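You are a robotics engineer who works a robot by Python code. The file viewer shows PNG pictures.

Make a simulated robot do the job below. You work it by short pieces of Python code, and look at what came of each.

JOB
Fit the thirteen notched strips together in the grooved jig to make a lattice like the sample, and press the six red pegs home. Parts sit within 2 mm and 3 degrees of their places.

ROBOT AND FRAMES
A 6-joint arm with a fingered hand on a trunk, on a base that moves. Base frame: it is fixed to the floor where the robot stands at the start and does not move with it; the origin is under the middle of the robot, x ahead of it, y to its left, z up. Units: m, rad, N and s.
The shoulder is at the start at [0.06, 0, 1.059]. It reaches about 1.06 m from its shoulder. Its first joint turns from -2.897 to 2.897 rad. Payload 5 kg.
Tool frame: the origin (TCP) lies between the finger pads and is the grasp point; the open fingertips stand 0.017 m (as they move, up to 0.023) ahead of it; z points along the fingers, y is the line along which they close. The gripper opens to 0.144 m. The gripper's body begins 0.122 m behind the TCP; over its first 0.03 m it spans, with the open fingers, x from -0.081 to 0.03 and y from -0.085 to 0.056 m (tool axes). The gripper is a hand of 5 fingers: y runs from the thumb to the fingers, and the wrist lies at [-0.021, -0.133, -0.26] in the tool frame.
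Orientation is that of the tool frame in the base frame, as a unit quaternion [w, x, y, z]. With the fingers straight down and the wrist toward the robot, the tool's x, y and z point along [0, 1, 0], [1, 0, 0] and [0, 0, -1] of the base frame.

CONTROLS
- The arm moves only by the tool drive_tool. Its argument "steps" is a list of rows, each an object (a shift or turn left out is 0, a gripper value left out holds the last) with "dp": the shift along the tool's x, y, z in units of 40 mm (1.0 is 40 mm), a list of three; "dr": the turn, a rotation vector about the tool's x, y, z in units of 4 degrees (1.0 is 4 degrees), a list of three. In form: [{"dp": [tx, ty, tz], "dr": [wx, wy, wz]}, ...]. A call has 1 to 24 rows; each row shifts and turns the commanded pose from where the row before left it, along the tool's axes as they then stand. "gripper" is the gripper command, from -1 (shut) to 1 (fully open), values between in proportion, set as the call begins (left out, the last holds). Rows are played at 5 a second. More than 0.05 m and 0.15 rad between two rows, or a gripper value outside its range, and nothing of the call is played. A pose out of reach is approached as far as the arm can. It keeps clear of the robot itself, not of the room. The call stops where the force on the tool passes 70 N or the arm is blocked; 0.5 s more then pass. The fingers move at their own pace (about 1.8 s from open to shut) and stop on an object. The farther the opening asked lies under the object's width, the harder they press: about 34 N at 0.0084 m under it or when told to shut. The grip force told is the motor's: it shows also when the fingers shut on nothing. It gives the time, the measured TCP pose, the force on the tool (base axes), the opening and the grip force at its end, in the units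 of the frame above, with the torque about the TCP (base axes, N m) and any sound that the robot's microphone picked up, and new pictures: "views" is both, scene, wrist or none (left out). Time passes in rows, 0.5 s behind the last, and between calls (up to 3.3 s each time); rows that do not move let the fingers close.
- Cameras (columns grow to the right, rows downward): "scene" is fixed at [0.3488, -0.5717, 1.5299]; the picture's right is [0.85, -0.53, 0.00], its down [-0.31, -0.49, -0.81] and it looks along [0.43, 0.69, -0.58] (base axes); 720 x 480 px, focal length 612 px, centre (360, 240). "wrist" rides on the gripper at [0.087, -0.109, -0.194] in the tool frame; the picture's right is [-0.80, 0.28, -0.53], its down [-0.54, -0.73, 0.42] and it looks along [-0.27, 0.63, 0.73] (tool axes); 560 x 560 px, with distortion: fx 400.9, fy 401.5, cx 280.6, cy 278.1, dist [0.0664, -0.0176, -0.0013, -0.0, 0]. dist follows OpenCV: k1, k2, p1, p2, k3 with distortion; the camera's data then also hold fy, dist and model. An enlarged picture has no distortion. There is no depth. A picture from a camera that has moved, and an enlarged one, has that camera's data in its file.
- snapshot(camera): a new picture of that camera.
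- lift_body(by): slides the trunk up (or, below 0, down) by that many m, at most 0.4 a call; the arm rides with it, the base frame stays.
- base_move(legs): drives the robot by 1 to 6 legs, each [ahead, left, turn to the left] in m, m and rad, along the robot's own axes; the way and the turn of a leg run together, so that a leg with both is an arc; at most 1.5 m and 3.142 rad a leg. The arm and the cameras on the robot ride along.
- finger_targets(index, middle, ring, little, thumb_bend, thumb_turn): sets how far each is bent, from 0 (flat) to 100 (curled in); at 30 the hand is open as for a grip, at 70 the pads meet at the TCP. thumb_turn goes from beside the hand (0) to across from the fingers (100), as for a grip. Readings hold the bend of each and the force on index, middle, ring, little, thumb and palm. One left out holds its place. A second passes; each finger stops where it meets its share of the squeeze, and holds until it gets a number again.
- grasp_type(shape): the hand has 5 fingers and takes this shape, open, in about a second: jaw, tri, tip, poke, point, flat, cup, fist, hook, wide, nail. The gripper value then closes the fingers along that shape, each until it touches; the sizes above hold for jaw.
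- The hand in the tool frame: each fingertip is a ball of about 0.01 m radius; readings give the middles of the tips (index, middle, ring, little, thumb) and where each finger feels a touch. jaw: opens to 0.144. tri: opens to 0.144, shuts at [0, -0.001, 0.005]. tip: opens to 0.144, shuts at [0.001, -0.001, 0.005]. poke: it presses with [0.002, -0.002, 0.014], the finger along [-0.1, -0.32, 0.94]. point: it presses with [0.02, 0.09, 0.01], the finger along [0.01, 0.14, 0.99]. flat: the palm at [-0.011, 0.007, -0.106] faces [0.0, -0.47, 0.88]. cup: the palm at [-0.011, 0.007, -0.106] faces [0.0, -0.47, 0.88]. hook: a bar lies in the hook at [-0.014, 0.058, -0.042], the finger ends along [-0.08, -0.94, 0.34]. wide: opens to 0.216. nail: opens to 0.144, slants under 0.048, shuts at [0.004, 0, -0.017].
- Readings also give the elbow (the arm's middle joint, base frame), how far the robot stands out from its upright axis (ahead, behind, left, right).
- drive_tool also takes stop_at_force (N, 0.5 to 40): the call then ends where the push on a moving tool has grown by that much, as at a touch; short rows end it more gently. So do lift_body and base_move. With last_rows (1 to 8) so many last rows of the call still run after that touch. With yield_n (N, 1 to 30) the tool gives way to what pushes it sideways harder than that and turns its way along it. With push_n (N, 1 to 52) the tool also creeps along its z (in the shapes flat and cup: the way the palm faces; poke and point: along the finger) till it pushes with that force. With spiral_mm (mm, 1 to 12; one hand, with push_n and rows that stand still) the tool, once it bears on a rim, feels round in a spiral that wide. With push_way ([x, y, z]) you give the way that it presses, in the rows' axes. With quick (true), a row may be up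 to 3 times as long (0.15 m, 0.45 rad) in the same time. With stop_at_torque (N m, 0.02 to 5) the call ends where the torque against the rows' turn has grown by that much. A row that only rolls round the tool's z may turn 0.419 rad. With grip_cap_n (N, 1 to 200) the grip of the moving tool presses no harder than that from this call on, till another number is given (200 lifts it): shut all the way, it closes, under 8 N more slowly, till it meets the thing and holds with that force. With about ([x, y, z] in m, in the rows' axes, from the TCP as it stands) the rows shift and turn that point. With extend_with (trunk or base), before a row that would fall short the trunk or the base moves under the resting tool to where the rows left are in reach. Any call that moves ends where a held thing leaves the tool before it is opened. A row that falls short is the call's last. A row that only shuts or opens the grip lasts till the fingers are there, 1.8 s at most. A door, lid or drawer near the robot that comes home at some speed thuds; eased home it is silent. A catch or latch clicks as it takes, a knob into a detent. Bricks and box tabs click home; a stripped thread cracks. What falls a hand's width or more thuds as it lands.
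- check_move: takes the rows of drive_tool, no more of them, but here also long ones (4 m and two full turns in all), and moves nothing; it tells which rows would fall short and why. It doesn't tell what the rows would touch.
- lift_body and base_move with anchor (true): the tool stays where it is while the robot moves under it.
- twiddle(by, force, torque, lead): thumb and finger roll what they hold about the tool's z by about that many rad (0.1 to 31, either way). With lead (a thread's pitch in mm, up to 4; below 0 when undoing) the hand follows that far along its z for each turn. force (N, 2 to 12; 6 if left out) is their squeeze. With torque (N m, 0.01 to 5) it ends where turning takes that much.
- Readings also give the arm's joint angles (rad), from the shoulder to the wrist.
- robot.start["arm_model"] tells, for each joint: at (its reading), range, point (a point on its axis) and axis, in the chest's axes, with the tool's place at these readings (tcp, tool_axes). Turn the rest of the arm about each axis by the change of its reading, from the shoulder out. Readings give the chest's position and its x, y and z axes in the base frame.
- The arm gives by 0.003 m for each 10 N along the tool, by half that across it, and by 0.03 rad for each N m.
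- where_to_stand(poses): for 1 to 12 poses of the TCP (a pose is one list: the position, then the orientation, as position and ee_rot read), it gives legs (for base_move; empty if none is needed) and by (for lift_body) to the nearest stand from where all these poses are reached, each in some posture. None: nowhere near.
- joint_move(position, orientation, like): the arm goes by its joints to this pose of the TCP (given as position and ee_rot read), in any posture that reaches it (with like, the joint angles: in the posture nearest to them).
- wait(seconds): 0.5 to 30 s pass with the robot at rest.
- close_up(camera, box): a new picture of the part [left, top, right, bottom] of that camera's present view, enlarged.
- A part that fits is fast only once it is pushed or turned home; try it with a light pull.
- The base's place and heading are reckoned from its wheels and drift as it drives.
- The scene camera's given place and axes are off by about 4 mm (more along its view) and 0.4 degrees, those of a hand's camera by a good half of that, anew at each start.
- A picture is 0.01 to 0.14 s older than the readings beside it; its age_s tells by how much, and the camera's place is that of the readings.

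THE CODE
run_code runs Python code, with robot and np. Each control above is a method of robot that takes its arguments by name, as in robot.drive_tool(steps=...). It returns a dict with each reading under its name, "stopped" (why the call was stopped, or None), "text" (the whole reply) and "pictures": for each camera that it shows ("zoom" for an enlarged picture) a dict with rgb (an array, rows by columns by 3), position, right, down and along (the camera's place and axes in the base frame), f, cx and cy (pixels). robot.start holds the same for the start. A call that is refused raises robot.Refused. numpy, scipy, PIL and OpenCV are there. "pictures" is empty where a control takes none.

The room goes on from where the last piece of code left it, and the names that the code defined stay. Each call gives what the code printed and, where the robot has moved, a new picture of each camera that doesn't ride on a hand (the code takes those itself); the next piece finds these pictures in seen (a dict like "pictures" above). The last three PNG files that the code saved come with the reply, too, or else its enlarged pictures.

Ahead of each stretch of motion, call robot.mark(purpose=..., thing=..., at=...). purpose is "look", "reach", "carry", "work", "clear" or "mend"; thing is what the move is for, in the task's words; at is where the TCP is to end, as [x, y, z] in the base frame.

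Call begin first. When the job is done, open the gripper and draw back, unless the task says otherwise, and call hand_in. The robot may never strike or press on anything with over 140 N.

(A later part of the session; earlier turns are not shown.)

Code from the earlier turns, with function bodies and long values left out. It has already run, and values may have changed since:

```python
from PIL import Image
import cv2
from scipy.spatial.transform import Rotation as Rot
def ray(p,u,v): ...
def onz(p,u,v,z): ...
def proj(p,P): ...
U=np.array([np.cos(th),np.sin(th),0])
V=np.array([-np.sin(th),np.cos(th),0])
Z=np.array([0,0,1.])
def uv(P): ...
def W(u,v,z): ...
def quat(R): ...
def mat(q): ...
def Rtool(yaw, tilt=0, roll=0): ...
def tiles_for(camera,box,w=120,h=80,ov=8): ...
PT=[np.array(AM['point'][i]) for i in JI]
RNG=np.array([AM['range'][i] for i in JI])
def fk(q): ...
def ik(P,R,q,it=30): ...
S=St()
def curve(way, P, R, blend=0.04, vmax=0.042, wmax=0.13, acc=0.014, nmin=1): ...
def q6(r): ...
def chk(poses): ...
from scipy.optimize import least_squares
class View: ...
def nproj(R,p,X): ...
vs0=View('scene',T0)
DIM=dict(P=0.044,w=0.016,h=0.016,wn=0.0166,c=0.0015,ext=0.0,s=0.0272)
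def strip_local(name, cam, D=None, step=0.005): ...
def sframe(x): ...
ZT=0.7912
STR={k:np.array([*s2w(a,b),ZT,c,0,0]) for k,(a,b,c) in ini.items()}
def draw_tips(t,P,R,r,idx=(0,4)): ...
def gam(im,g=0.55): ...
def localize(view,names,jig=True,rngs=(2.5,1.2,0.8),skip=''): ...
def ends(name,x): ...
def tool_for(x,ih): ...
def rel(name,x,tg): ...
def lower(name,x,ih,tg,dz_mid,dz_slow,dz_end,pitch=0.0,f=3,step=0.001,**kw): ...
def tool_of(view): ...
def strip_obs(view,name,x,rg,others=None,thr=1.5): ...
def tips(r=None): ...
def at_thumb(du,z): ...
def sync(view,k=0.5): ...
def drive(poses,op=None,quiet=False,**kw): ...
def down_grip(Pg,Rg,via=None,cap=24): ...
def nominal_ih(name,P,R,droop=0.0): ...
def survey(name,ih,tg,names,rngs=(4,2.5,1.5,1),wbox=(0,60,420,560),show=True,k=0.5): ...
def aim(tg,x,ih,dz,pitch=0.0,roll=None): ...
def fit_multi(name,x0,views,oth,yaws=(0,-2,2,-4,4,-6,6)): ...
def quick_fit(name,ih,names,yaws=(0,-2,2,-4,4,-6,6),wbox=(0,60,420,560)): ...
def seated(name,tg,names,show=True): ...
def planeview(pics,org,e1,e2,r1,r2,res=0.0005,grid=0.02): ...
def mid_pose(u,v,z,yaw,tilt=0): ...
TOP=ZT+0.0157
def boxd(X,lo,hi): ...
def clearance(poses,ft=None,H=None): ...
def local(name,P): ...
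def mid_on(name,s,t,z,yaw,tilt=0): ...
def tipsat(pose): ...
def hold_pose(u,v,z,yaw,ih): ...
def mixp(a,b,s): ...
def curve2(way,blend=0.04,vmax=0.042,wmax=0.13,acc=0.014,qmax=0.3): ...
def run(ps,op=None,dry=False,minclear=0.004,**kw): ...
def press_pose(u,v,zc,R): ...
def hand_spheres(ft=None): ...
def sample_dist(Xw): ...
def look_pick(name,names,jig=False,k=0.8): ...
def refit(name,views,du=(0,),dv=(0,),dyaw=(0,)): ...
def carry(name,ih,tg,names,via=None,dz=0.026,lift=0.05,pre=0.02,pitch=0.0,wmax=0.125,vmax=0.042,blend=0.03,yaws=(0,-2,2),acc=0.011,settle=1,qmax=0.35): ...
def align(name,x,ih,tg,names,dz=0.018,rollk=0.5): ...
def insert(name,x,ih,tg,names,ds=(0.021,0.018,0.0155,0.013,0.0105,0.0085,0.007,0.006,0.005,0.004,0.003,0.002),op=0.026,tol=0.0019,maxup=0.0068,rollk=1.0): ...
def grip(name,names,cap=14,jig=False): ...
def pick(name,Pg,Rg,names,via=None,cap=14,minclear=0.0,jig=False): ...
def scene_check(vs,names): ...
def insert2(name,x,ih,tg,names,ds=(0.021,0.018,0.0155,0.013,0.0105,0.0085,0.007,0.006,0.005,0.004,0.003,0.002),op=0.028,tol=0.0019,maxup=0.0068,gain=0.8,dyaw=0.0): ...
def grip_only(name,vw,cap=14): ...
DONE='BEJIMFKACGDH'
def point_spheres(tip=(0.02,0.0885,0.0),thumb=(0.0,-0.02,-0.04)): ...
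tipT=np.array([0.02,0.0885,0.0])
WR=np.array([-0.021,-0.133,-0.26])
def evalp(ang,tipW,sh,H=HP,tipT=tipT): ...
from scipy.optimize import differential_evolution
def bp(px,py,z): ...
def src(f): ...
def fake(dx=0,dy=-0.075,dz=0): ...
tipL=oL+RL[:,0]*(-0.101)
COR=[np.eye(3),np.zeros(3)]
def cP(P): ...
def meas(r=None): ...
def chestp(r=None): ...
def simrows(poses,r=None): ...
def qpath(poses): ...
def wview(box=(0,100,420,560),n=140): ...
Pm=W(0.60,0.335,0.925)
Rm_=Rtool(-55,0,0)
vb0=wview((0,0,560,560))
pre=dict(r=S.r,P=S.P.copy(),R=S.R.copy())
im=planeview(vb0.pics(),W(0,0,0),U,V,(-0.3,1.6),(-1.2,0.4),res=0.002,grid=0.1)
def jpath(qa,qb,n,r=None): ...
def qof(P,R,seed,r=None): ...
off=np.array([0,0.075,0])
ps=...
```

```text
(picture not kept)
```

```python
robot.mark(purpose='reach',thing='the brown strip behind the sample',at=[float(c) for c in tipL-Rtool(33,-35,-23)@tipT])
r=robot.base_move(legs=[[0.0,-0.075,0.0]]); S.r=r; print(r['text'])
r=robot.grasp_type(shape='point'); S.r=r; print(r['text'])
Pa,Ra=meas(pre['r']); Pb,Rb=meas(r); print('moved',uv(Pb-Pa),np.degrees(uv(Rot.from_matrix(Rb@Ra.T).as_rotvec())))
vb1=wview((0,0,560,560))
Image.fromarray(robot.snapshot(camera='wrist')['pictures']['wrist']['rgb']).save('a.png')
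```

```text
clock: 256.9
position: [0.6531, 0.1353, 0.9266]
ee_rot: [0.0, 0.979, 0.204, -0.001]
contact_force: [-1.1, -0.5, -0.2]
torque: [-0.05, 0.0, -0.04]
opening: 0.0317
grasp_force: 0.1
shape: tip
bend: [61.0, 93.0, 95.0, 96.0, 61.0, 100.0]
finger forces: [0.0, 0.0, 0.0, 0.0, 0.1, 0.0]
fingertips: [[0.001, 0.0249, 0.0069], [-0.012, -0.0053, -0.0669], [-0.0344, -0.0105, -0.0772], [-0.0508, -0.0118, -0.0882], [-0.0002, -0.0255, 0.0037]]
joint angles: [-0.709, 0.145, 0.0, 1.73, -1.183, 1.819, 1.421]
elbow: [0.2775, -0.0151, 1.2724]
trunk travel left (down, up): [-0.338, 0.252]
robot x, y, heading: [0.1453, -0.0751, 0.006]
stands out: [0.559, 0.319, 0.386, 0.319]
chest position: [0.148, -0.0736, 0.929]
chest axes: [[1.0, 0.0062, -0.0006], [-0.0062, 1.0, -0.0015], [0.0006, 0.0015, 1.0]]
clock: 258.6
position: [0.6536, 0.1356, 0.9268]
ee_rot: [0.001, 0.979, 0.203, -0.003]
contact_force: [-0.3, 0.0, 0.6]
torque: [-0.02, 0.03, 0.01]
opening: 0.0
grasp_force: 0.1
shape: point
bend: [26.0, 97.0, 98.0, 97.0, 99.0, 58.0]
finger forces: [0.0, 0.1, 0.1, 0.0, 0.0, 0.0]
fingertips: [[0.0201, 0.0918, -0.0005], [-0.0139, -0.0116, -0.0751], [-0.0355, -0.0137, -0.0854], [-0.0515, -0.0133, -0.0872], [0.027, 0.0467, -0.0391]]
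joint angles: [-0.707, 0.147, 0.0, 1.728, -1.183, 1.822, 1.417]
elbow: [0.2772, -0.0142, 1.2731]
trunk travel left (down, up): [-0.338, 0.252]
robot x, y, heading: [0.1453, -0.0753, 0.006]
stands out: [0.576, 0.319, 0.385, 0.319]
chest position: [0.149, -0.0743, 0.9291]
chest axes: [[1.0, 0.0062, -0.0006], [-0.0062, 1.0, -0.0012], [0.0006, 0.0012, 1.0]]
moved [ 0.0151 -0.0725 -0.0001] [-0.1957  0.1657 -0.2242]
at 259 s; pictures: scene, a.png
```

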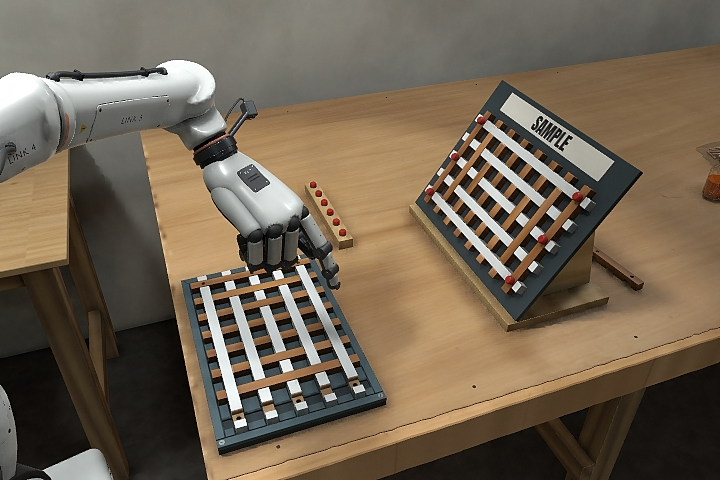

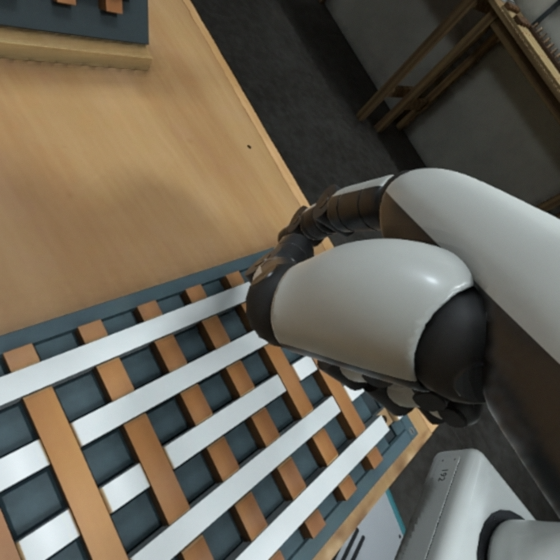

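```python
localize(vb1,list(DONE),rngs=(5,3,2,1.2,0.8))
Pv,Rv=tool_of(vb1); Pv0,Rv0=tool_of(vb0); print('vision move',uv(Pv-Pv0),np.degrees(uv(Rot.from_matrix(Rv@Rv0.T).as_rotvec())))
print('vision-meas before',uv(Pv0-Pa)*1000,'after',uv(Pv-Pb)*1000)
S.P=S.P+(Pv-Pv0); S.R=Rv@Rv0.T@S.R
def draw_sph(t,P,R,H):
    im=np.ascontiguousarray(gam(t['rgb'],0.7))
    for h in H:
        c=P+R@h[:3]; z=(c-t['position'])@t['along']
        if z<0.02: continue
        q=proj(t,c)[0]-0.5; cv2.circle(im,(int(q[0]*8),int(q[1]*8)),int(h[3]/z*t['f']*8),(0,255,0),1,cv2.LINE_AA,3)
    return im
vh=View('scene',tiles_for('scene',[170,110,350,230],w=300,h=200),S.r)
HP=point_spheres(tip=(0.0201,0.0915,0),thumb=(0.027,0.0467,-0.039))
Image.fromarray(cv2.resize(draw_sph(vh.pic(0),Pv,Rv,HP),None,fx=1.6,fy=1.6)).save('a.png')
Image.fromarray(cv2.resize(gam(vh.pic(0)['rgb'],0.7),None,fx=1.6,fy=1.6)).save('b.png')
vh2=View('wrist',[robot.close_up(camera='wrist',box=[160,100,560,500])['pictures']['zoom']],S.r); vh2.d=vb1.d
Image.fromarray(cv2.resize(draw_sph(vh2.pic(0),Pv,Rv,HP[:30]),None,fx=1.5,fy=1.5)).save('c.png')
```

```text
loc {'B': 49, 'E': 44, 'J': 47, 'I': 38, 'M': 24, 'F': 54, 'K': 28, 'A': 33, 'C': 6, 'G': 53, 'D': 19, 'jig': 6} med 0.10 d [0.07 0.88 0.65] [-0.08  0.02  0.08]
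vision move [ 0.0153 -0.073   0.0001] [-0.0669  0.089  -0.1286]
vision-meas before [ 0.3564  1.4248 -0.486 ] after [ 0.5676  0.9389 -0.3215]
at 259 s; pictures: a.png, b.png, c.png
```

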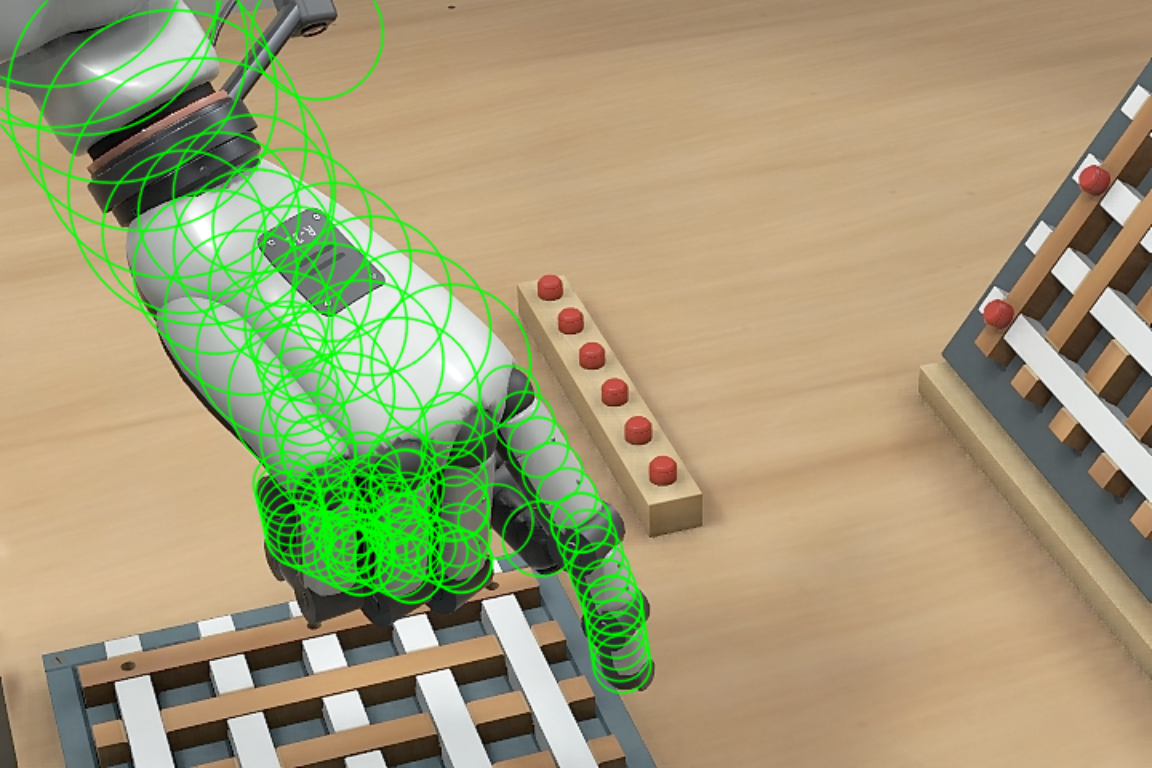

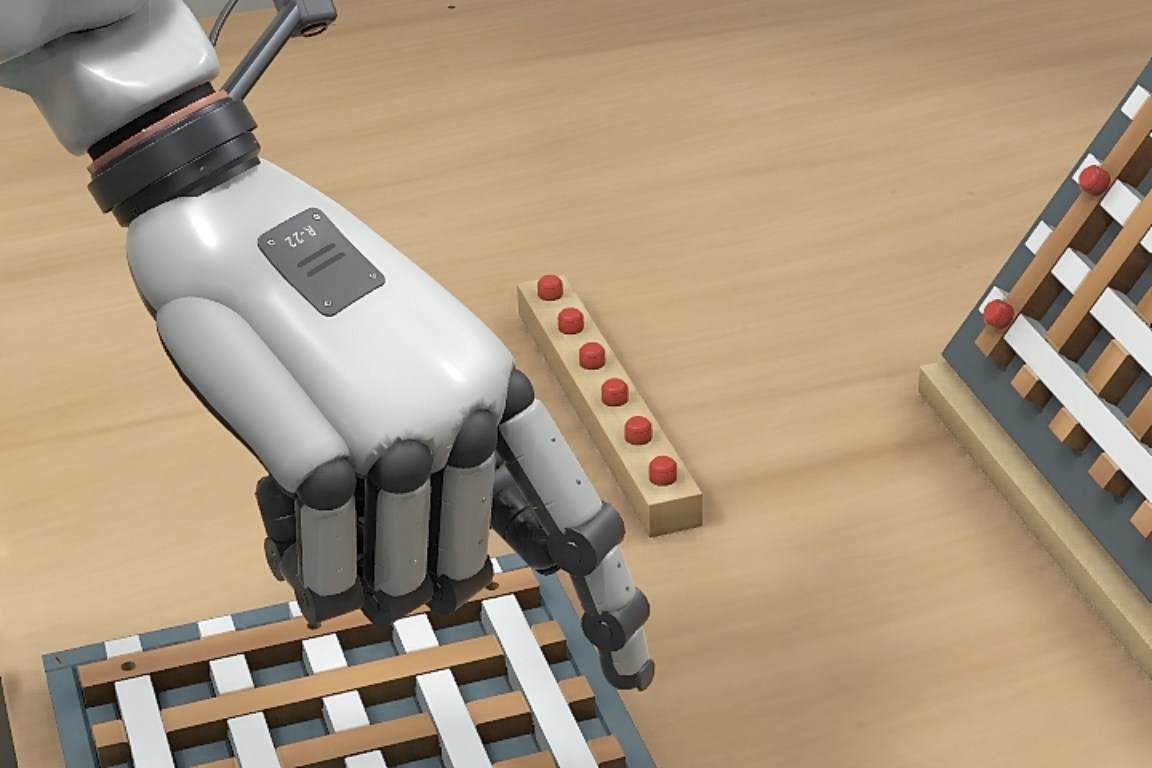

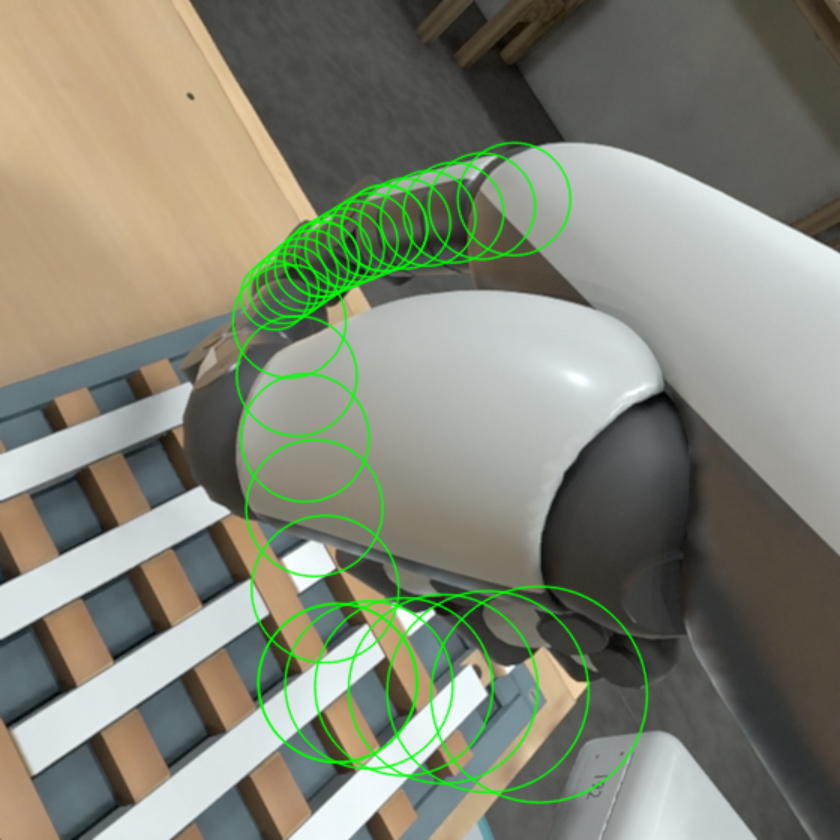

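```python
def on_tool_plane(t,px,py,axis,val,sc):
    o,d=ray(t,px/sc,py/sc); o=(o-Pv)@Rv; d=d@Rv; return o+d*(val-o[axis])/d[axis]
t=vh.pic(0)
for nm,px,py,xx in (('i mcp',505,395,0.010),('i pip',585,540,0.016),('i dip',615,622,0.018),('i tip',626,668,0.020),('m mcp',470,440,-0.015),('r mcp',400,466,-0.039),('l mcp',327,484,-0.062),('m pip',460,585,-0.015),('r pip',395,598,-0.039),('l pip',328,598,-0.062),('l dip',283,560,-0.058)):
    print(nm,on_tool_plane(t,px,py,0,xx,1.6).round(3),on_tool_plane(t,px,py,1,0.04,1.6).round(3))
t=vh2.pic(0)
for nm,px,py in (('t base',620,520),('t mcp',260,440),('t mid',430,430),('t ip',225,370)):
    print(nm,[on_tool_plane(t,px,py,0,xx,1.5).round(3) for xx in (0.0,0.012,0.024)])
```

```text
i mcp [ 0.01   0.047 -0.116] [ 0.018  0.04  -0.11 ]
i pip [ 0.016  0.078 -0.058] [ 0.064  0.04  -0.013]
i dip [ 0.018  0.09  -0.022] [0.084 0.04  0.043]
i tip [0.02  0.094 0.001] [0.091 0.04  0.074]
m mcp [-0.015  0.05  -0.111] [-0.004  0.04  -0.101]
r mcp [-0.039  0.036 -0.107] [-0.043  0.04  -0.111]
l mcp [-0.062  0.021 -0.107] [-0.08   0.04  -0.125]
m pip [-0.015  0.04  -0.039] [-0.015  0.04  -0.039]
r pip [-0.039  0.028 -0.042] [-0.052  0.04  -0.056]
l pip [-0.062  0.015 -0.052] [-0.086  0.04  -0.078]
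l dip [-0.058 -0.011 -0.056] [-0.105  0.04  -0.107]
t base [array([ 0.   , -0.03 , -0.123]), array([ 0.012, -0.041, -0.133]), array([ 0.024, -0.052, -0.143])]
t mcp [array([0.   , 0.051, 0.018]), array([ 0.012,  0.029, -0.011]), array([ 0.024,  0.007, -0.041])]
t mid [array([ 0.   ,  0.011, -0.072]), array([ 0.012, -0.005, -0.089]), array([ 0.024, -0.022, -0.106])]
t ip [array([-0.   ,  0.121,  0.083]), array([0.012, 0.089, 0.044]), array([0.024, 0.058, 0.006])]
at 259 s; pictures: none, as the robot has not moved
```

```python
def point_model():
    A=np.array; L=[]
    def chain(pts):
        for a,b in zip(pts[:-1],pts[1:]):
            for s in np.linspace(0,1,6): L.append(A(a)+(A(b)-A(a))*s)
    chain([(0.0201,0.0918,-0.0005,.0105),(0.018,0.088,-0.022,.012),(0.016,0.077,-0.058,.0135),(0.010,0.045,-0.115,.014)])
    chain([(-0.015,0.046,-0.111,.014),(-0.015,0.038,-0.039,.013),(-0.015,0.0,-0.05,.012),(-0.014,-0.012,-0.075,.011)])
    chain([(-0.039,0.036,-0.107,.014),(-0.039,0.028,-0.042,.013),(-0.038,-0.008,-0.055,.012),(-0.0355,-0.014,-0.085,.011)])
    chain([(-0.065,0.025,-0.108,.015),(-0.064,0.017,-0.054,.013),(-0.058,-0.011,-0.058,.012),(-0.0515,-0.013,-0.087,.011)])
    chain([(0.008,-0.037,-0.13,.02),(0.018,-0.018,-0.09,.02),(0.027,0,-0.05,.014),(0.027,0.0467,-0.039,.012)])
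    for x in (-0.06,-0.025,0.006): chain([(x,0.025,-0.122,0.022),(x*0.7-0.005,-0.05,-0.165,0.028)])
    chain([(-0.021,-0.075,-0.183,0.045),(-0.021,-0.133,-0.26,0.06)])
    chain([(0.02,-0.10,-0.21,0.012),(0.087,-0.109,-0.194,0.012)]); L.append(A((0.087,-0.109,-0.194,0.025)))
    return np.array(L)
HP=point_model(); tipT=np.array([0.0201,0.0918,-0.0005])
Image.fromarray(cv2.resize(draw_sph(vh.pic(0),Pv,Rv,HP[::2]),None,fx=1.4,fy=1.4)).save('a.png')
Image.fromarray(cv2.resize(draw_sph(vh2.pic(0),Pv,Rv,HP[72:90]),None,fx=1.2,fy=1.2)).save('c.png')
cp,cR=chestp(); SH=cp+cR@PT[1]; print(uv(SH))
def evalp2(ang,tipW):
    R=Rtool(*ang); P=tipW-R@tipT; X=P+HP[:,:3]@R.T; d=sample_dist(X)-HP[:,3]; h=X[6:,2]-HP[6:,3]-ZT
    return d.min(),h.min(),np.linalg.norm(P+R@WR-SH),d.argmin(),h.argmin()+6
for dm in (0.750,0.755,0.759):
  for tm in (0.006,0.012):
    def cost(a):
        c,t,d=evalp2(a,tipL)[:3]; return -min(c,t-tm,0.05)+10*max(0,d-dm)
    o=differential_evolution(cost,[(0,70),(-70,0),(-50,10)],seed=0,tol=1e-4,maxiter=80)
    R=Rtool(*o.x); q,e=qof(tipL-R@tipT,R,[0.13,1.21,0.6,0.39,0.39,-1.27])
    print(dm,o.x.round(1),np.round(evalp2(o.x,tipL),4),q.round(2),'finger',uv(R@[0.01,0.14,0.99]).round(2))
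```

```text
[ 0.2191 -0.0314  0.9294]
0.75 [ 47.7 -56.1 -15.8] [ 0.0121  0.0181  0.75   15.     83.    ] [ 0.14  1.19  0.64  1.07  0.25 -2.33] finger [ 0.83 -0.21 -0.52]
0.75 [ 51.7 -58.7 -11.3] [ 0.0092  0.0212  0.75   15.     83.    ] [ 0.13  1.18  0.64  0.95  0.22 -2.25] finger [ 0.83 -0.24 -0.5 ]
0.755 [ 52.9 -57.8 -13. ] [ 0.0141  0.0201  0.755  15.     83.    ] [ 0.15  1.22  0.58  0.98  0.31 -2.33] finger [ 0.84 -0.19 -0.51]
0.755 [ 56.4 -59.5  -8.5] [ 0.0112  0.0232  0.755  15.     89.    ] [ 0.14  1.21  0.58  0.85  0.29 -2.23] finger [ 0.84 -0.22 -0.5 ]
0.759 [ 57.2 -59.1 -10.5] [ 0.0157  0.0217  0.759  15.     83.    ] [ 0.16  1.25  0.51  0.91  0.37 -2.33] finger [ 0.85 -0.17 -0.5 ]
0.759 [ 69.9 -64.4   1.5] [ 0.0122  0.0242  0.759  15.     89.    ] [ 0.15  1.24  0.51  0.84  0.35 -2.38] finger [ 0.88 -0.2  -0.44]
at 259 s; pictures: a.png, c.png
```

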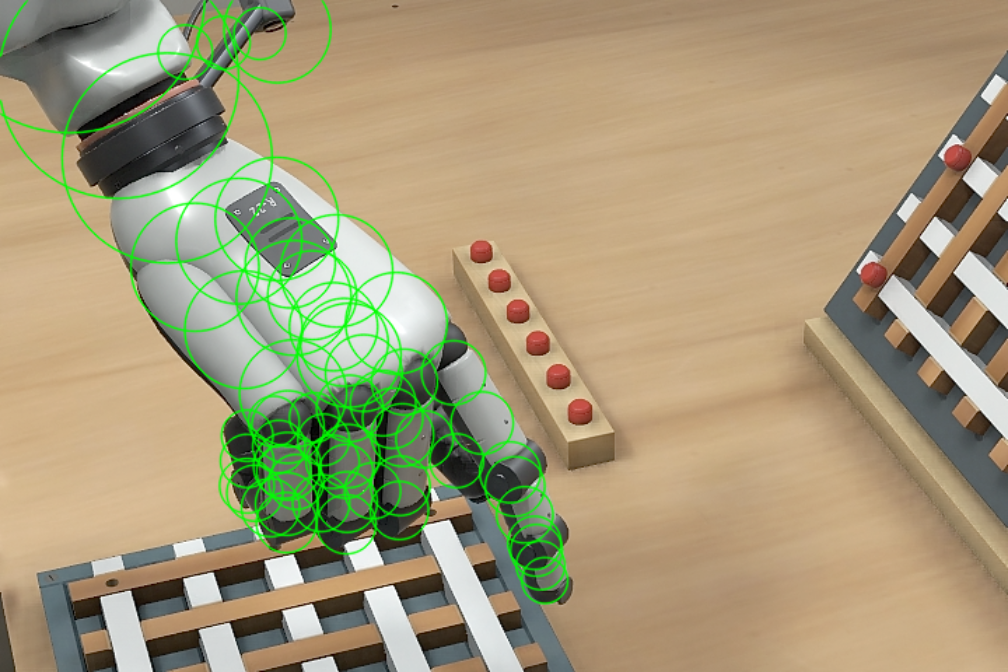

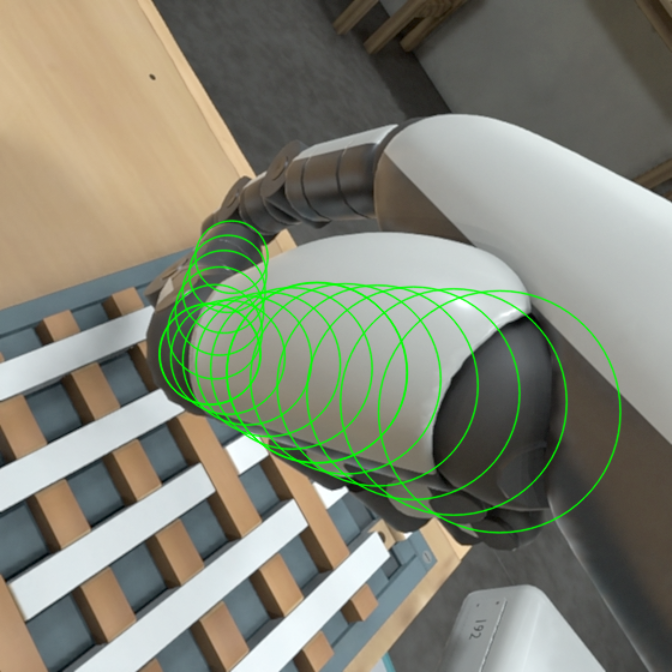

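```python
def tip_pose(u,v,z,ang): R=Rtool(*ang); return W(u,v,z)-R@tipT,R
def retime(D,vmax=0.042,wmax=0.13,acc=0.012,qmax=0.3):
    qs=qpath(D); L=vmax/wmax
    ds=np.array([max(np.linalg.norm(b[0]-a[0]),L*np.linalg.norm(Rot.from_matrix(b[1]@a[1].T).as_rotvec()),dq*vmax/qmax) for a,b,dq in zip(D[:-1],D[1:],np.abs(np.diff(qs,axis=0)).max(1))])
    cs=np.r_[0,np.cumsum(ds)]; T=cs[-1]; N=1
    while True:
        st=np.minimum(vmax,acc*np.minimum(np.arange(1,N+1),np.arange(N,0,-1))-acc*0.3)
        if st.sum()>=T: break
        N+=1
    out=[]
    for s in np.cumsum(st)*T/st.sum():
        k=int(np.clip(np.searchsorted(cs,s)-1,0,len(ds)-1)); out.append(mixp(D[k],D[k+1],min(1,max(0,(s-cs[k])/max(ds[k],1e-12)))))
    out[-1]=D[-1]; return out
def bez(Q,n=120):
    from scipy.special import comb
    Q=np.array(Q); m=len(Q)-1; s=np.linspace(0,1,n)[:,None]
    return sum(comb(m,i)*s**i*(1-s)**(m-i)*Q[i] for i in range(m+1))
def jcurve(Q,**kw):
    cp,cR=chestp(); D=[]
    for q in bez(Q):
        p,R,_,_=fk(q); D.append((cp+cR@p,cR@R))
    return retime(D,**kw)
def report(ps,H):
    qs=qpath(ps)
    for (P,R),q in zip(ps,qs):
        X=P+H[:,:3]@R.T; d=sample_dist(X)-H[:,3]; h=X[:,2]-H[:,3]-ZT
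        print(uv(P+R@tipT).round(3),q.round(2),'sample %.3f (%d) table %.3f (%d)'%(d.min(),d.argmin(),h.min(),h.argmin()))
angL=(49,-55,-15)
print(np.round(evalp2(angL,tipL),4))
q0_=qof(S.P,S.R,q6(S.r))[0]
qh=qof(*tip_pose(1.2586,0.128,TOP+0.024,angL),[0.15,1.22,0.58,0.9,0.31,-2.25])[0]
qp=qof(*tip_pose(1.24,0.0,0.88,angL),qh)[0]; print(qh,qp)
qm=(q0_+qp)/2; qm[0]=0.1; qm[1]-=0.1
ps=jcurve([q0_,qm,qp,qh],vmax=0.046,wmax=0.14,acc=0.014,qmax=0.33); print(len(ps)); report(ps,HP)
```

```text
[ 0.0135  0.0193  0.7539 15.     83.    ]
[ 0.1605  1.1903  0.5897  0.8838  0.3215 -2.1797] [ 0.3334  1.0708  0.6931  0.9954  0.5017 -2.4312]
25
[0.687 0.199 0.923] [-0.69  0.16  1.72 -1.16  1.81  1.38] sample 0.289 (0) table 0.119 (0)
[0.695 0.203 0.914] [-0.66  0.17  1.69 -1.12  1.78  1.3 ] sample 0.280 (0) table 0.110 (0)
[0.709 0.209 0.9  ] [-0.61  0.2   1.66 -1.04  1.74  1.17] sample 0.264 (0) table 0.096 (0)
[0.726 0.219 0.885] [-0.55  0.23  1.62 -0.95  1.68  1.01] sample 0.243 (0) table 0.081 (0)
[0.744 0.23  0.872] [-0.48  0.26  1.57 -0.86  1.62  0.85] sample 0.222 (0) table 0.068 (0)
[0.764 0.241 0.862] [-0.42  0.3   1.53 -0.76  1.57  0.68] sample 0.200 (1) table 0.059 (0)
[0.786 0.252 0.856] [-0.36  0.34  1.48 -0.67  1.51  0.51] sample 0.177 (3) table 0.052 (0)
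[0.809 0.262 0.852] [-0.31  0.37  1.43 -0.57  1.45  0.33] sample 0.153 (3) table 0.048 (0)
[0.835 0.27  0.851] [-0.25  0.41  1.39 -0.47  1.38  0.16] sample 0.128 (2) table 0.047 (0)
[0.862 0.276 0.852] [-0.2   0.45  1.34 -0.37  1.32 -0.02] sample 0.103 (0) table 0.048 (0)
[0.891 0.279 0.855] [-0.15  0.5   1.29 -0.27  1.26 -0.19] sample 0.078 (4) table 0.051 (0)
[0.921 0.279 0.86 ] [-0.1   0.54  1.24 -0.17  1.2  -0.37] sample 0.051 (0) table 0.056 (0)
[0.952 0.275 0.865] [-0.05  0.58  1.19 -0.07  1.13 -0.55] sample 0.024 (0) table 0.061 (0)
[0.983 0.267 0.87 ] [-0.01  0.63  1.14  0.03  1.07 -0.72] sample 0.002 (0) table 0.066 (0)
[1.015 0.256 0.875] [ 0.03  0.68  1.09  0.13  1.   -0.9 ] sample -0.012 (4) table 0.071 (0)
[1.047 0.241 0.88 ] [ 0.07  0.73  1.04  0.23  0.94 -1.07] sample -0.013 (41) table 0.076 (0)
[1.079 0.223 0.883] [ 0.1   0.78  0.99  0.33  0.87 -1.25] sample -0.014 (13) table 0.079 (0)
[1.11  0.202 0.884] [ 0.14  0.83  0.93  0.43  0.8  -1.42] sample -0.014 (15) table 0.080 (0)
[1.141 0.18  0.884] [ 0.16  0.88  0.88  0.53  0.73 -1.59] sample -0.014 (16) table 0.080 (0)
[1.171 0.155 0.881] [ 0.19  0.94  0.82  0.62  0.66 -1.76] sample -0.014 (17) table 0.077 (0)
[1.199 0.131 0.875] [ 0.21  1.    0.77  0.72  0.58 -1.92] sample 0.008 (17) table 0.071 (0)
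[1.226 0.109 0.864] [ 0.21  1.07  0.7   0.81  0.49 -2.08] sample 0.033 (102) table 0.060 (0)
[1.248 0.103 0.849] [ 0.2   1.13  0.64  0.88  0.4  -2.18] sample 0.047 (103) table 0.045 (0)
[1.258 0.119 0.836] [ 0.17  1.18  0.6   0.89  0.34 -2.19] sample 0.036 (15) table 0.032 (0)
[1.259 0.128 0.833] [ 0.16  1.19  0.59  0.88  0.32 -2.18] sample 0.027 (15) table 0.029 (0)
at 259 s; pictures: none, as the robot has not moved
```

```python
from scipy.optimize import minimize
def opt_path(qa,qb,H,Q0_,clr=0.045,hmin=0.075,n=26,extra=None,endk=0.35):
    cp,cR=chestp(); m=len(Q0_); s=np.linspace(0,1,n)
    def poses(x):
        qs=bez([qa]+list(x.reshape(m,6))+[qb],n); out=[]
        for q in qs:
            p,R,_,_=fk(q); out.append((cp+cR@p,cR@R))
        return qs,out
    def cl(P,R):
        X=P+H[:,:3]@R.T; return (sample_dist(X)-H[:,3]).min(),(X[:,2]-H[:,3]-ZT).min()
    qs,D=poses(np.array(Q0_).ravel()); ca,cb=cl(*D[0]),cl(*D[-1])
    def res(x):
        qs,D=poses(x); out=[]
        for a,b in zip(D[:-1],D[1:]): out+=list(b[0]-a[0])+list(0.32*Rot.from_matrix(b[1]@a[1].T).as_rotvec())
        out+=list(0.05*np.diff(qs,axis=0).ravel())
        for k,(P,R) in enumerate(D):
            c,h=cl(P,R); da=np.linalg.norm(P-D[0][0]); db=np.linalg.norm(P-D[-1][0])
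            out+=[8*max(0,min(clr,ca[0]+endk*da,cb[0]+endk*db)-c),8*max(0,min(hmin,ca[1]+endk*da,cb[1]+endk*db)-h),2*max(0,min(0.4,qa[4],qb[4])-qs[k,4])]
        return np.array(out)
    o=least_squares(res,np.array(Q0_).ravel(),max_nfev=25)
    return [qa]+list(o.x.reshape(m,6))+[qb]
qa1=q0_+(qh-q0_)*0.25; qa1[0]=0.0; qa2=q0_+(qh-q0_)*0.5; qa2[0]=0.45; 
Q=opt_path(q0_,qh,HP,[qa1,qa2,qp])
ps=jcurve(Q,vmax=0.046,wmax=0.14,acc=0.013,qmax=0.33); print(len(ps)); report(ps,HP); print(chk(ps[:24]))
```

```text
21
[0.692 0.194 0.926] [-0.69  0.15  1.73 -1.18  1.79  1.4 ] sample 0.284 (0) table 0.122 (0)
[0.712 0.185 0.924] [-0.65  0.14  1.75 -1.17  1.72  1.36] sample 0.265 (0) table 0.120 (0)
[0.743 0.172 0.923] [-0.59  0.13  1.78 -1.17  1.62  1.31] sample 0.234 (0) table 0.119 (0)
[0.783 0.155 0.923] [-0.51  0.12  1.79 -1.16  1.48  1.23] sample 0.195 (0) table 0.119 (0)
[0.823 0.139 0.924] [-0.43  0.13  1.8  -1.15  1.34  1.15] sample 0.159 (0) table 0.120 (0)
[0.862 0.124 0.925] [-0.34  0.14  1.78 -1.13  1.2   1.05] sample 0.127 (0) table 0.121 (0)
[0.9   0.109 0.925] [-0.26  0.17  1.76 -1.09  1.06  0.94] sample 0.102 (0) table 0.121 (0)
[0.938 0.096 0.924] [-0.18  0.21  1.71 -1.02  0.93  0.8 ] sample 0.083 (0) table 0.120 (0)
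[0.974 0.084 0.921] [-0.1   0.26  1.66 -0.94  0.8   0.63] sample 0.065 (0) table 0.118 (0)
[1.01  0.074 0.918] [-0.03  0.33  1.58 -0.82  0.69  0.43] sample 0.048 (0) table 0.114 (0)
[1.046 0.065 0.913] [ 0.04  0.4   1.5  -0.68  0.6   0.2 ] sample 0.045 (3) table 0.109 (0)
[1.081 0.058 0.907] [ 0.09  0.49  1.4  -0.51  0.51 -0.06] sample 0.045 (10) table 0.103 (0)
[1.116 0.053 0.9  ] [ 0.13  0.58  1.3  -0.32  0.45 -0.34] sample 0.047 (13) table 0.096 (0)
[1.149 0.052 0.891] [ 0.16  0.68  1.18 -0.12  0.4  -0.64] sample 0.049 (14) table 0.088 (0)
[1.179 0.056 0.881] [ 0.18  0.79  1.07  0.1   0.36 -0.95] sample 0.048 (16) table 0.077 (0)
[1.205 0.065 0.87 ] [ 0.19  0.89  0.95  0.31  0.34 -1.26] sample 0.046 (17) table 0.066 (0)
[1.226 0.078 0.858] [ 0.19  0.98  0.84  0.51  0.33 -1.55] sample 0.044 (102) table 0.054 (0)
[1.243 0.097 0.847] [ 0.18  1.07  0.73  0.68  0.32 -1.83] sample 0.042 (103) table 0.043 (0)
[1.252 0.113 0.839] [ 0.17  1.14  0.65  0.8   0.32 -2.02] sample 0.039 (104) table 0.035 (0)
[1.257 0.124 0.835] [ 0.16  1.18  0.61  0.86  0.32 -2.13] sample 0.031 (15) table 0.031 (0)
[1.259 0.128 0.833] [ 0.16  1.19  0.59  0.88  0.32 -2.18] sample 0.027 (15) table 0.029 (0)
every row is in reach
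at 259 s; pictures: scene
```

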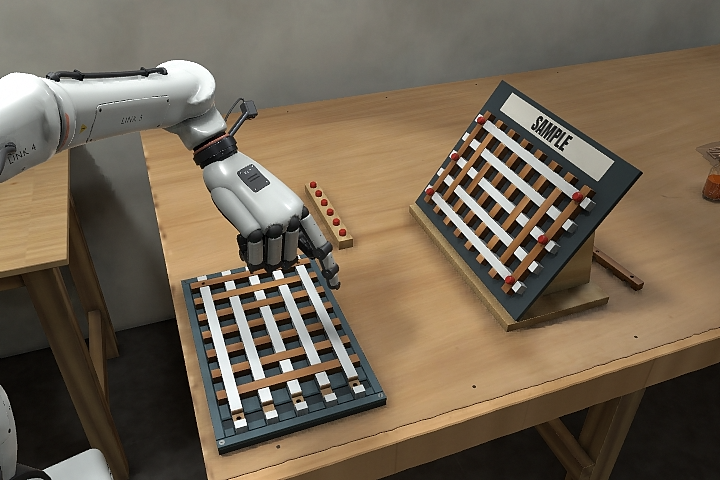

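```python
HCUR=HP
def clearance(poses,ft=None,H=None):
    H=(HCUR if HCUR is not None else hand_spheres(ft)) if H is None else H; best=(9,)
    for k,(P,R) in enumerate(poses):
        d=sample_dist(P+H[:,:3]@R.T)-H[:,3]; i=d.argmin()
        if d[i]<best[0]: best=(round(d[i],4),k,H[i].round(3))
    return best
robot.mark(purpose='reach',thing='the brown strip behind the sample',at=[float(c) for c in tipL-Rtool(*angL)@tipT])
r=run(ps+[ps[-1]]); print(r['joint angles'],r['chest position'],r['fingertips'][0])
def look_tip(box=None,w=120,h=80):
    P,R=meas(); c=P+R@np.array(S.r['fingertips'][0]); q=proj(dict(vs0.pic(0),f=612.1,cx=360,cy=240),c)[0]
    v=View('scene',tiles_for('scene',box or [int(q[0]-w*0.6),int(q[1]-h*0.6),int(q[0]-w*0.6)+w,int(q[1]-h*0.6)+h],w=w,h=h),S.r)
    Image.fromarray(cv2.resize(gam(draw_tips(v.pic(0),P,R,S.r,idx=(0,)),0.7),None,fx=1.4,fy=1.4)).save('b.png'); print('tip meas',uv(c),'cmd',uv(S.P+S.R@tipT)); return v
vt=look_tip()
Image.fromarray(gam(robot.snapshot(camera='wrist')['pictures']['wrist']['rgb'],0.7)).resize((900,900)).save('a.png')
```

```text
22 rows {'q': array([ 0.16,  1.19,  0.59,  0.88,  0.32, -2.18]), 'err': 0.0, 'q5': 0.32, 'lim': 0.55, 'step': 0.31} sample 0.0266 every row is in reach
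t 263.9 uvz [1.2256 0.0391 0.8364] err mm [ 1.4 -1.5  0.8] rot err deg [-0.01 -0.15 -0.08] F [-0.8  0.1  0.8] T [ 0.01  0.02 -0.01] open 0.0 grip 0.1 stop None []
[0.159, 1.173, 0.0, 0.614, 0.913, 0.311, -2.204] [0.1504, -0.0743, 0.9288] [0.0204, 0.0886, 0.0002]
tip meas [1.259  0.1236 0.8328] cmd [1.2586 0.128  0.8331]
at 264 s; pictures: scene, b.png, a.png
```

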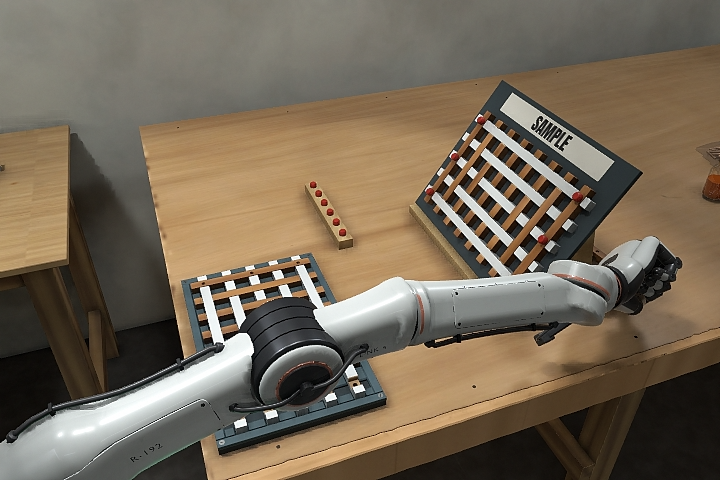

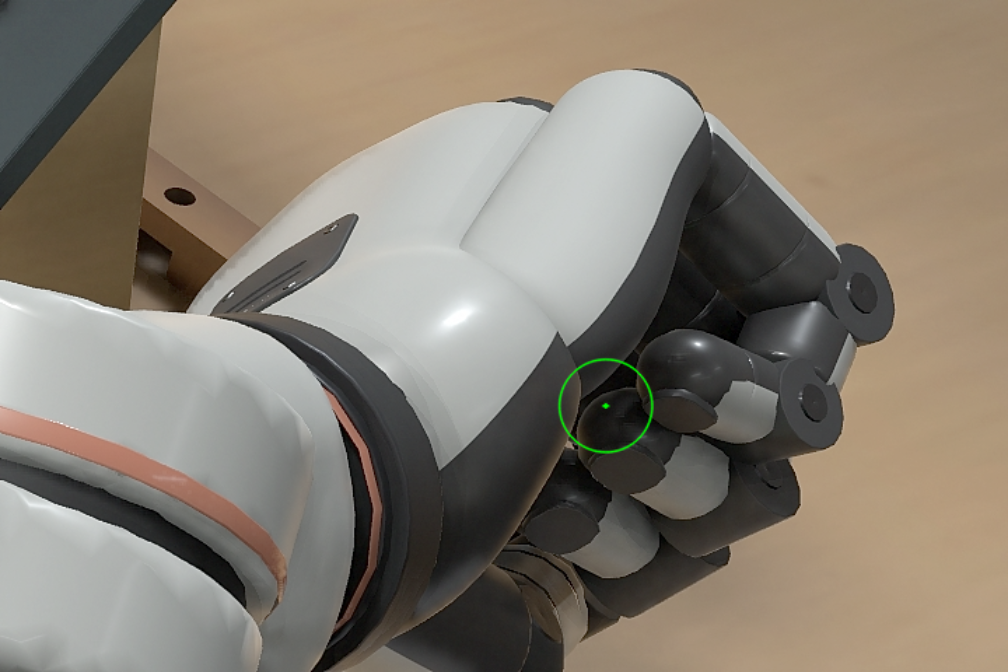

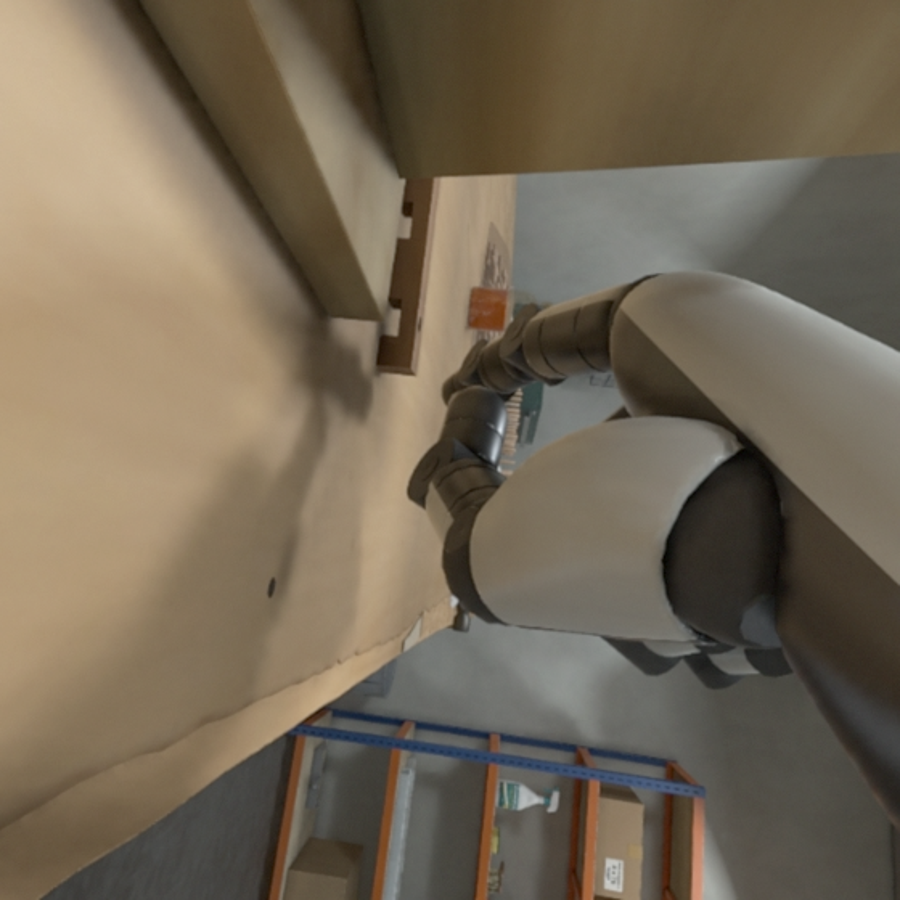

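```python
vw=wview((140,60,400,340),n=100)
P,R=meas(); print('cam',uv(vw.pose()[1]))
def show_pts(view,pts,box,fn,circ=(),sz=900):
    Rc,p=view.pose(); f0=400.9; lo=np.array([(box[0]-280.6)/f0,(box[1]-278.1)/f0]); hi=np.array([(box[2]-280.6)/f0,(box[3]-278.1)/f0]); f=sz/(hi-lo).max(); s_=((hi-lo)*f).astype(int)
    out=np.zeros((s_[1],s_[0],3),np.uint8)
    for t in view.tiles:
        k=f/t['f']; M=np.array([[k,0,(0.5-t['cx'])*k-lo[0]*f-0.5],[0,k,(0.5-t['cy'])*k-lo[1]*f-0.5]])
        im=cv2.warpAffine(t['rgb'],M,tuple(map(int,s_))); mk=cv2.warpAffine(np.full(t['rgb'].shape[:2],255,np.uint8),M,tuple(map(int,s_)))>250; out[mk]=im[mk]
    out=gam(out,0.6)
    if len(pts):
        for c in (nproj(Rc,p,np.array(pts))[0]-lo)*f-0.5: cv2.circle(out,(int(c[0]*8),int(c[1]*8)),10,(0,255,0),-1,cv2.LINE_AA,3)
    for c,rr in circ:
        q=(nproj(Rc,p,np.array([c]))[0][0]-lo)*f-0.5; cv2.circle(out,(int(q[0]*8),int(q[1]*8)),int(8*f*rr/((c-p)@Rc[:,2])),(0,255,255),1,cv2.LINE_AA,3)
    Image.fromarray(out).save(fn)
    return dict(rgb=out,position=p,right=Rc[:,0],down=Rc[:,1],along=Rc[:,2],f=f,cx=-lo[0]*f,cy=-lo[1]*f)
def strip_pts(name,x,view,step=0.003):
    o,R=sframe(x); return o+strip_local(name,(view.pose()[1]-o)@R,step=step)[0]@R.T
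Pt,Rt=tool_of(vw); ft=np.array(S.r['fingertips'])
pp=show_pts(vw,strip_pts('L',STR['L'],vw),(190,100,360,330),'a.png',[(Pt+Rt@ft[0],0.01),(Pt+Rt@ft[4],0.01)],sz=1100)
```

```text
cam [0.9866 0.0424 0.8575]
at 264 s; pictures: a.png
```

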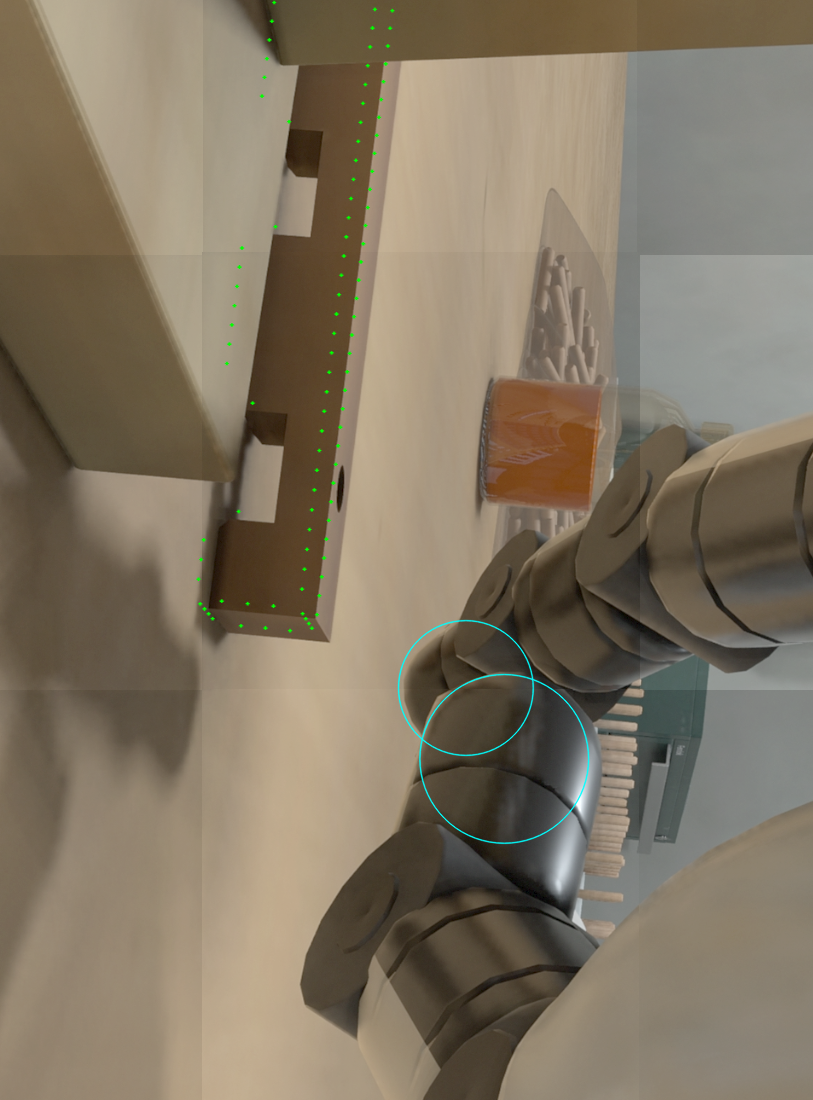

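```python
def rayp(px,py): return ray(pp,px,py)
# fit the camera pose to L's corners and notch corners
o,R=sframe(STR['L']); Lh=(5*DIM['P']+DIM['ext'])/2; w,h,wn=DIM['w'],DIM['h'],DIM['wn']; print(DIM)
cam=(vw.pose()[1]-o)@R; sg=np.sign(cam[1]); print(cam)
obs=[((-Lh,sg*w/2,h),(315.5,617.5)),((-Lh,-sg*w/2,h),(329.5,642)),((-Lh,sg*w/2,0),(209,608)),((-Lh,-sg*w/2,0),(227,632)),
((-0.088-wn/2,sg*w/2,h/2),(274,523)),((-0.088+wn/2,sg*w/2,h/2),(287.5,414)),((-0.044-wn/2,sg*w/2,h/2),(310,237)),((-0.044+wn/2,sg*w/2,h/2),(323,131))]
Xo=np.array([o+R@np.array(a) for a,b in obs]); px=np.array([b for a,b in obs])
def resd(d):
    Rc,p=vw.pose(d=d); q=nproj(Rc,p,Xo)[0]*pp['f']+[pp['cx'],pp['cy']]; return np.r_[(q-px).ravel()/1.0,d[:3]/0.002,d[3:]/0.003]
ol=least_squares(resd,np.zeros(6)); print(uv(ol.x[:3])*1000,np.degrees(uv(ol.x[3:])),ol.fun.round(1))
vw.d=ol.x; Rc,p=vw.pose(); pp.update(position=p,right=Rc[:,0],down=Rc[:,1],along=Rc[:,2]); Pt,Rt=tool_of(vw)
print('tip by vision',uv(Pt+Rt@ft[0]),local('L',Pt+Rt@ft[0]))
o_,d_=rayp(302,1000)
for dist in (0.19,0.2,0.21,0.22): print(dist,uv(o_+d_*dist)-[0,0,ZT],((o_+d_*dist-Pt)@Rt).round(4))
print('foot corner bottom',uv(onz(pp,75,467,ZT)),'top',uv(onz(pp,235,481,0.811)),'post',uv(onz(pp,285,65,0.811)))
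for nm,a,dist in (('dip low',(456,655),0.262),('pip low',(577,570),0.225),('pip back',(685,427),0.225)):
    o_,d_=rayp(*a); print(nm,uv(o_+d_*dist),((o_+d_*dist-Pt)@Rt).round(4))
Image.new('RGB',(8,8)).save('s.png')
```

```text
{'P': np.float64(0.044068828615165416), 'w': np.float64(0.0159220313596556), 'h': np.float64(0.015494798195103335), 'wn': 0.0166, 'c': 0.0015, 'ext': np.float64(-0.00017577120803145854), 's': np.float64(0.026957855254148743)}
[-0.1716  0.2807  0.0642]
[ 0.1256  1.1156 -2.4289] [ 0.0042 -0.0263  0.0366] [-1.7  0.8 -1.3  0.2  0.9  0.2  2.8  0.6 -0.6 -1.  -0.2 -0.7 -0.2 -0.4  0.3  0.3  0.2  0.5 -1.2 -0.  -0.2  0.2]
tip by vision [1.2589 0.1255 0.8316] [-0.1169  0.0013  0.0383]
0.19 [1.1733 0.0662 0.0334] [ 0.0389 -0.0043 -0.0435]
0.2 [1.1831 0.0674 0.0319] [ 0.0363  0.0012 -0.0355]
0.21 [1.1929 0.0686 0.0304] [ 0.0338  0.0067 -0.0276]
0.22 [1.2027 0.0698 0.0289] [ 0.0313  0.0121 -0.0196]
foot corner bottom [1.1782 0.1217 0.7934] top [1.1784 0.1218 0.811 ] post [1.1716 0.1677 0.811 ]
dip low [1.2353 0.1229 0.8318] [ 0.0295  0.0751 -0.0171]
pip low [1.1973 0.1225 0.8481] [ 0.0322  0.0591 -0.0551]
pip back [1.1908 0.1383 0.8586] [ 0.0323  0.0712 -0.0711]
at 264 s; pictures: s.png
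```

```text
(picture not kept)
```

```python
tv=Pt+Rt@ft[0]; tipT=np.array([0.0203,0.0890,0.0]); o,R=sframe(STR['L']); goal=o+R@np.array([-0.1005,-0.001,0.0257]); dP=goal-tv; print(uv(dP))
Pg=S.P+dP; Rg=S.R
ps=curve([(Pg+0.008*Z,Rg),(Pg+0.003*Z,Rg)],S.P,S.R,vmax=0.005,acc=0.005,wmax=0.04,blend=0.004)+[(Pg+(0.003-0.001*k)*Z,Rg) for k in range(1,8)]
z_before=S.P[2]
r=run(ps,stop_at_force=2.5); print(r.get('touch'),r['finger forces'],r['fingertips'][0],r['joint angles'],uv(S.P-Pg))
vw=wview((140,60,400,340),n=100); vw.d=ol.x; Pt,Rt=tool_of(vw); ft=np.array(S.r['fingertips'])
pp=show_pts(vw,strip_pts('L',STR['L'],vw),(190,150,360,380),'a.png',[(Pt+Rt@ft[0],0.01),(Pt+Rt@ft[4],0.01)],sz=1100); print(local('L',Pt+Rt@ft[0]))
```

```text
[ 0.0006  0.0165 -0.0126]
12 rows {'q': array([ 0.14,  1.2 ,  0.6 ,  0.93,  0.28, -2.21]), 'err': 0.0, 'q5': 0.28, 'lim': 0.56, 'step': 0.02} sample 0.0108 every row is in reach
t 266.6 uvz [1.2264 0.0555 0.8219] err mm [ 1.6 -1.6  2.9] rot err deg [ 0.1  -0.15 -0.27] F [-0.7 -0.5  1.8] T [ 0.09 -0.05  0.03] open 0.0 grip 0.0 stop None []
[[0.0258, 0.0883, 0.0052], None, None, None, None] [1.1, 0.0, 0.0, 0.0, 0.0, 0.1] [0.0189, 0.0895, 0.0003] [0.138, 1.201, 0.0, 0.6, 0.934, 0.281, -2.203] [ 0.     0.    -0.004]
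[-0.0995 -0.003   0.0238]
at 267 s; pictures: scene, a.png
```

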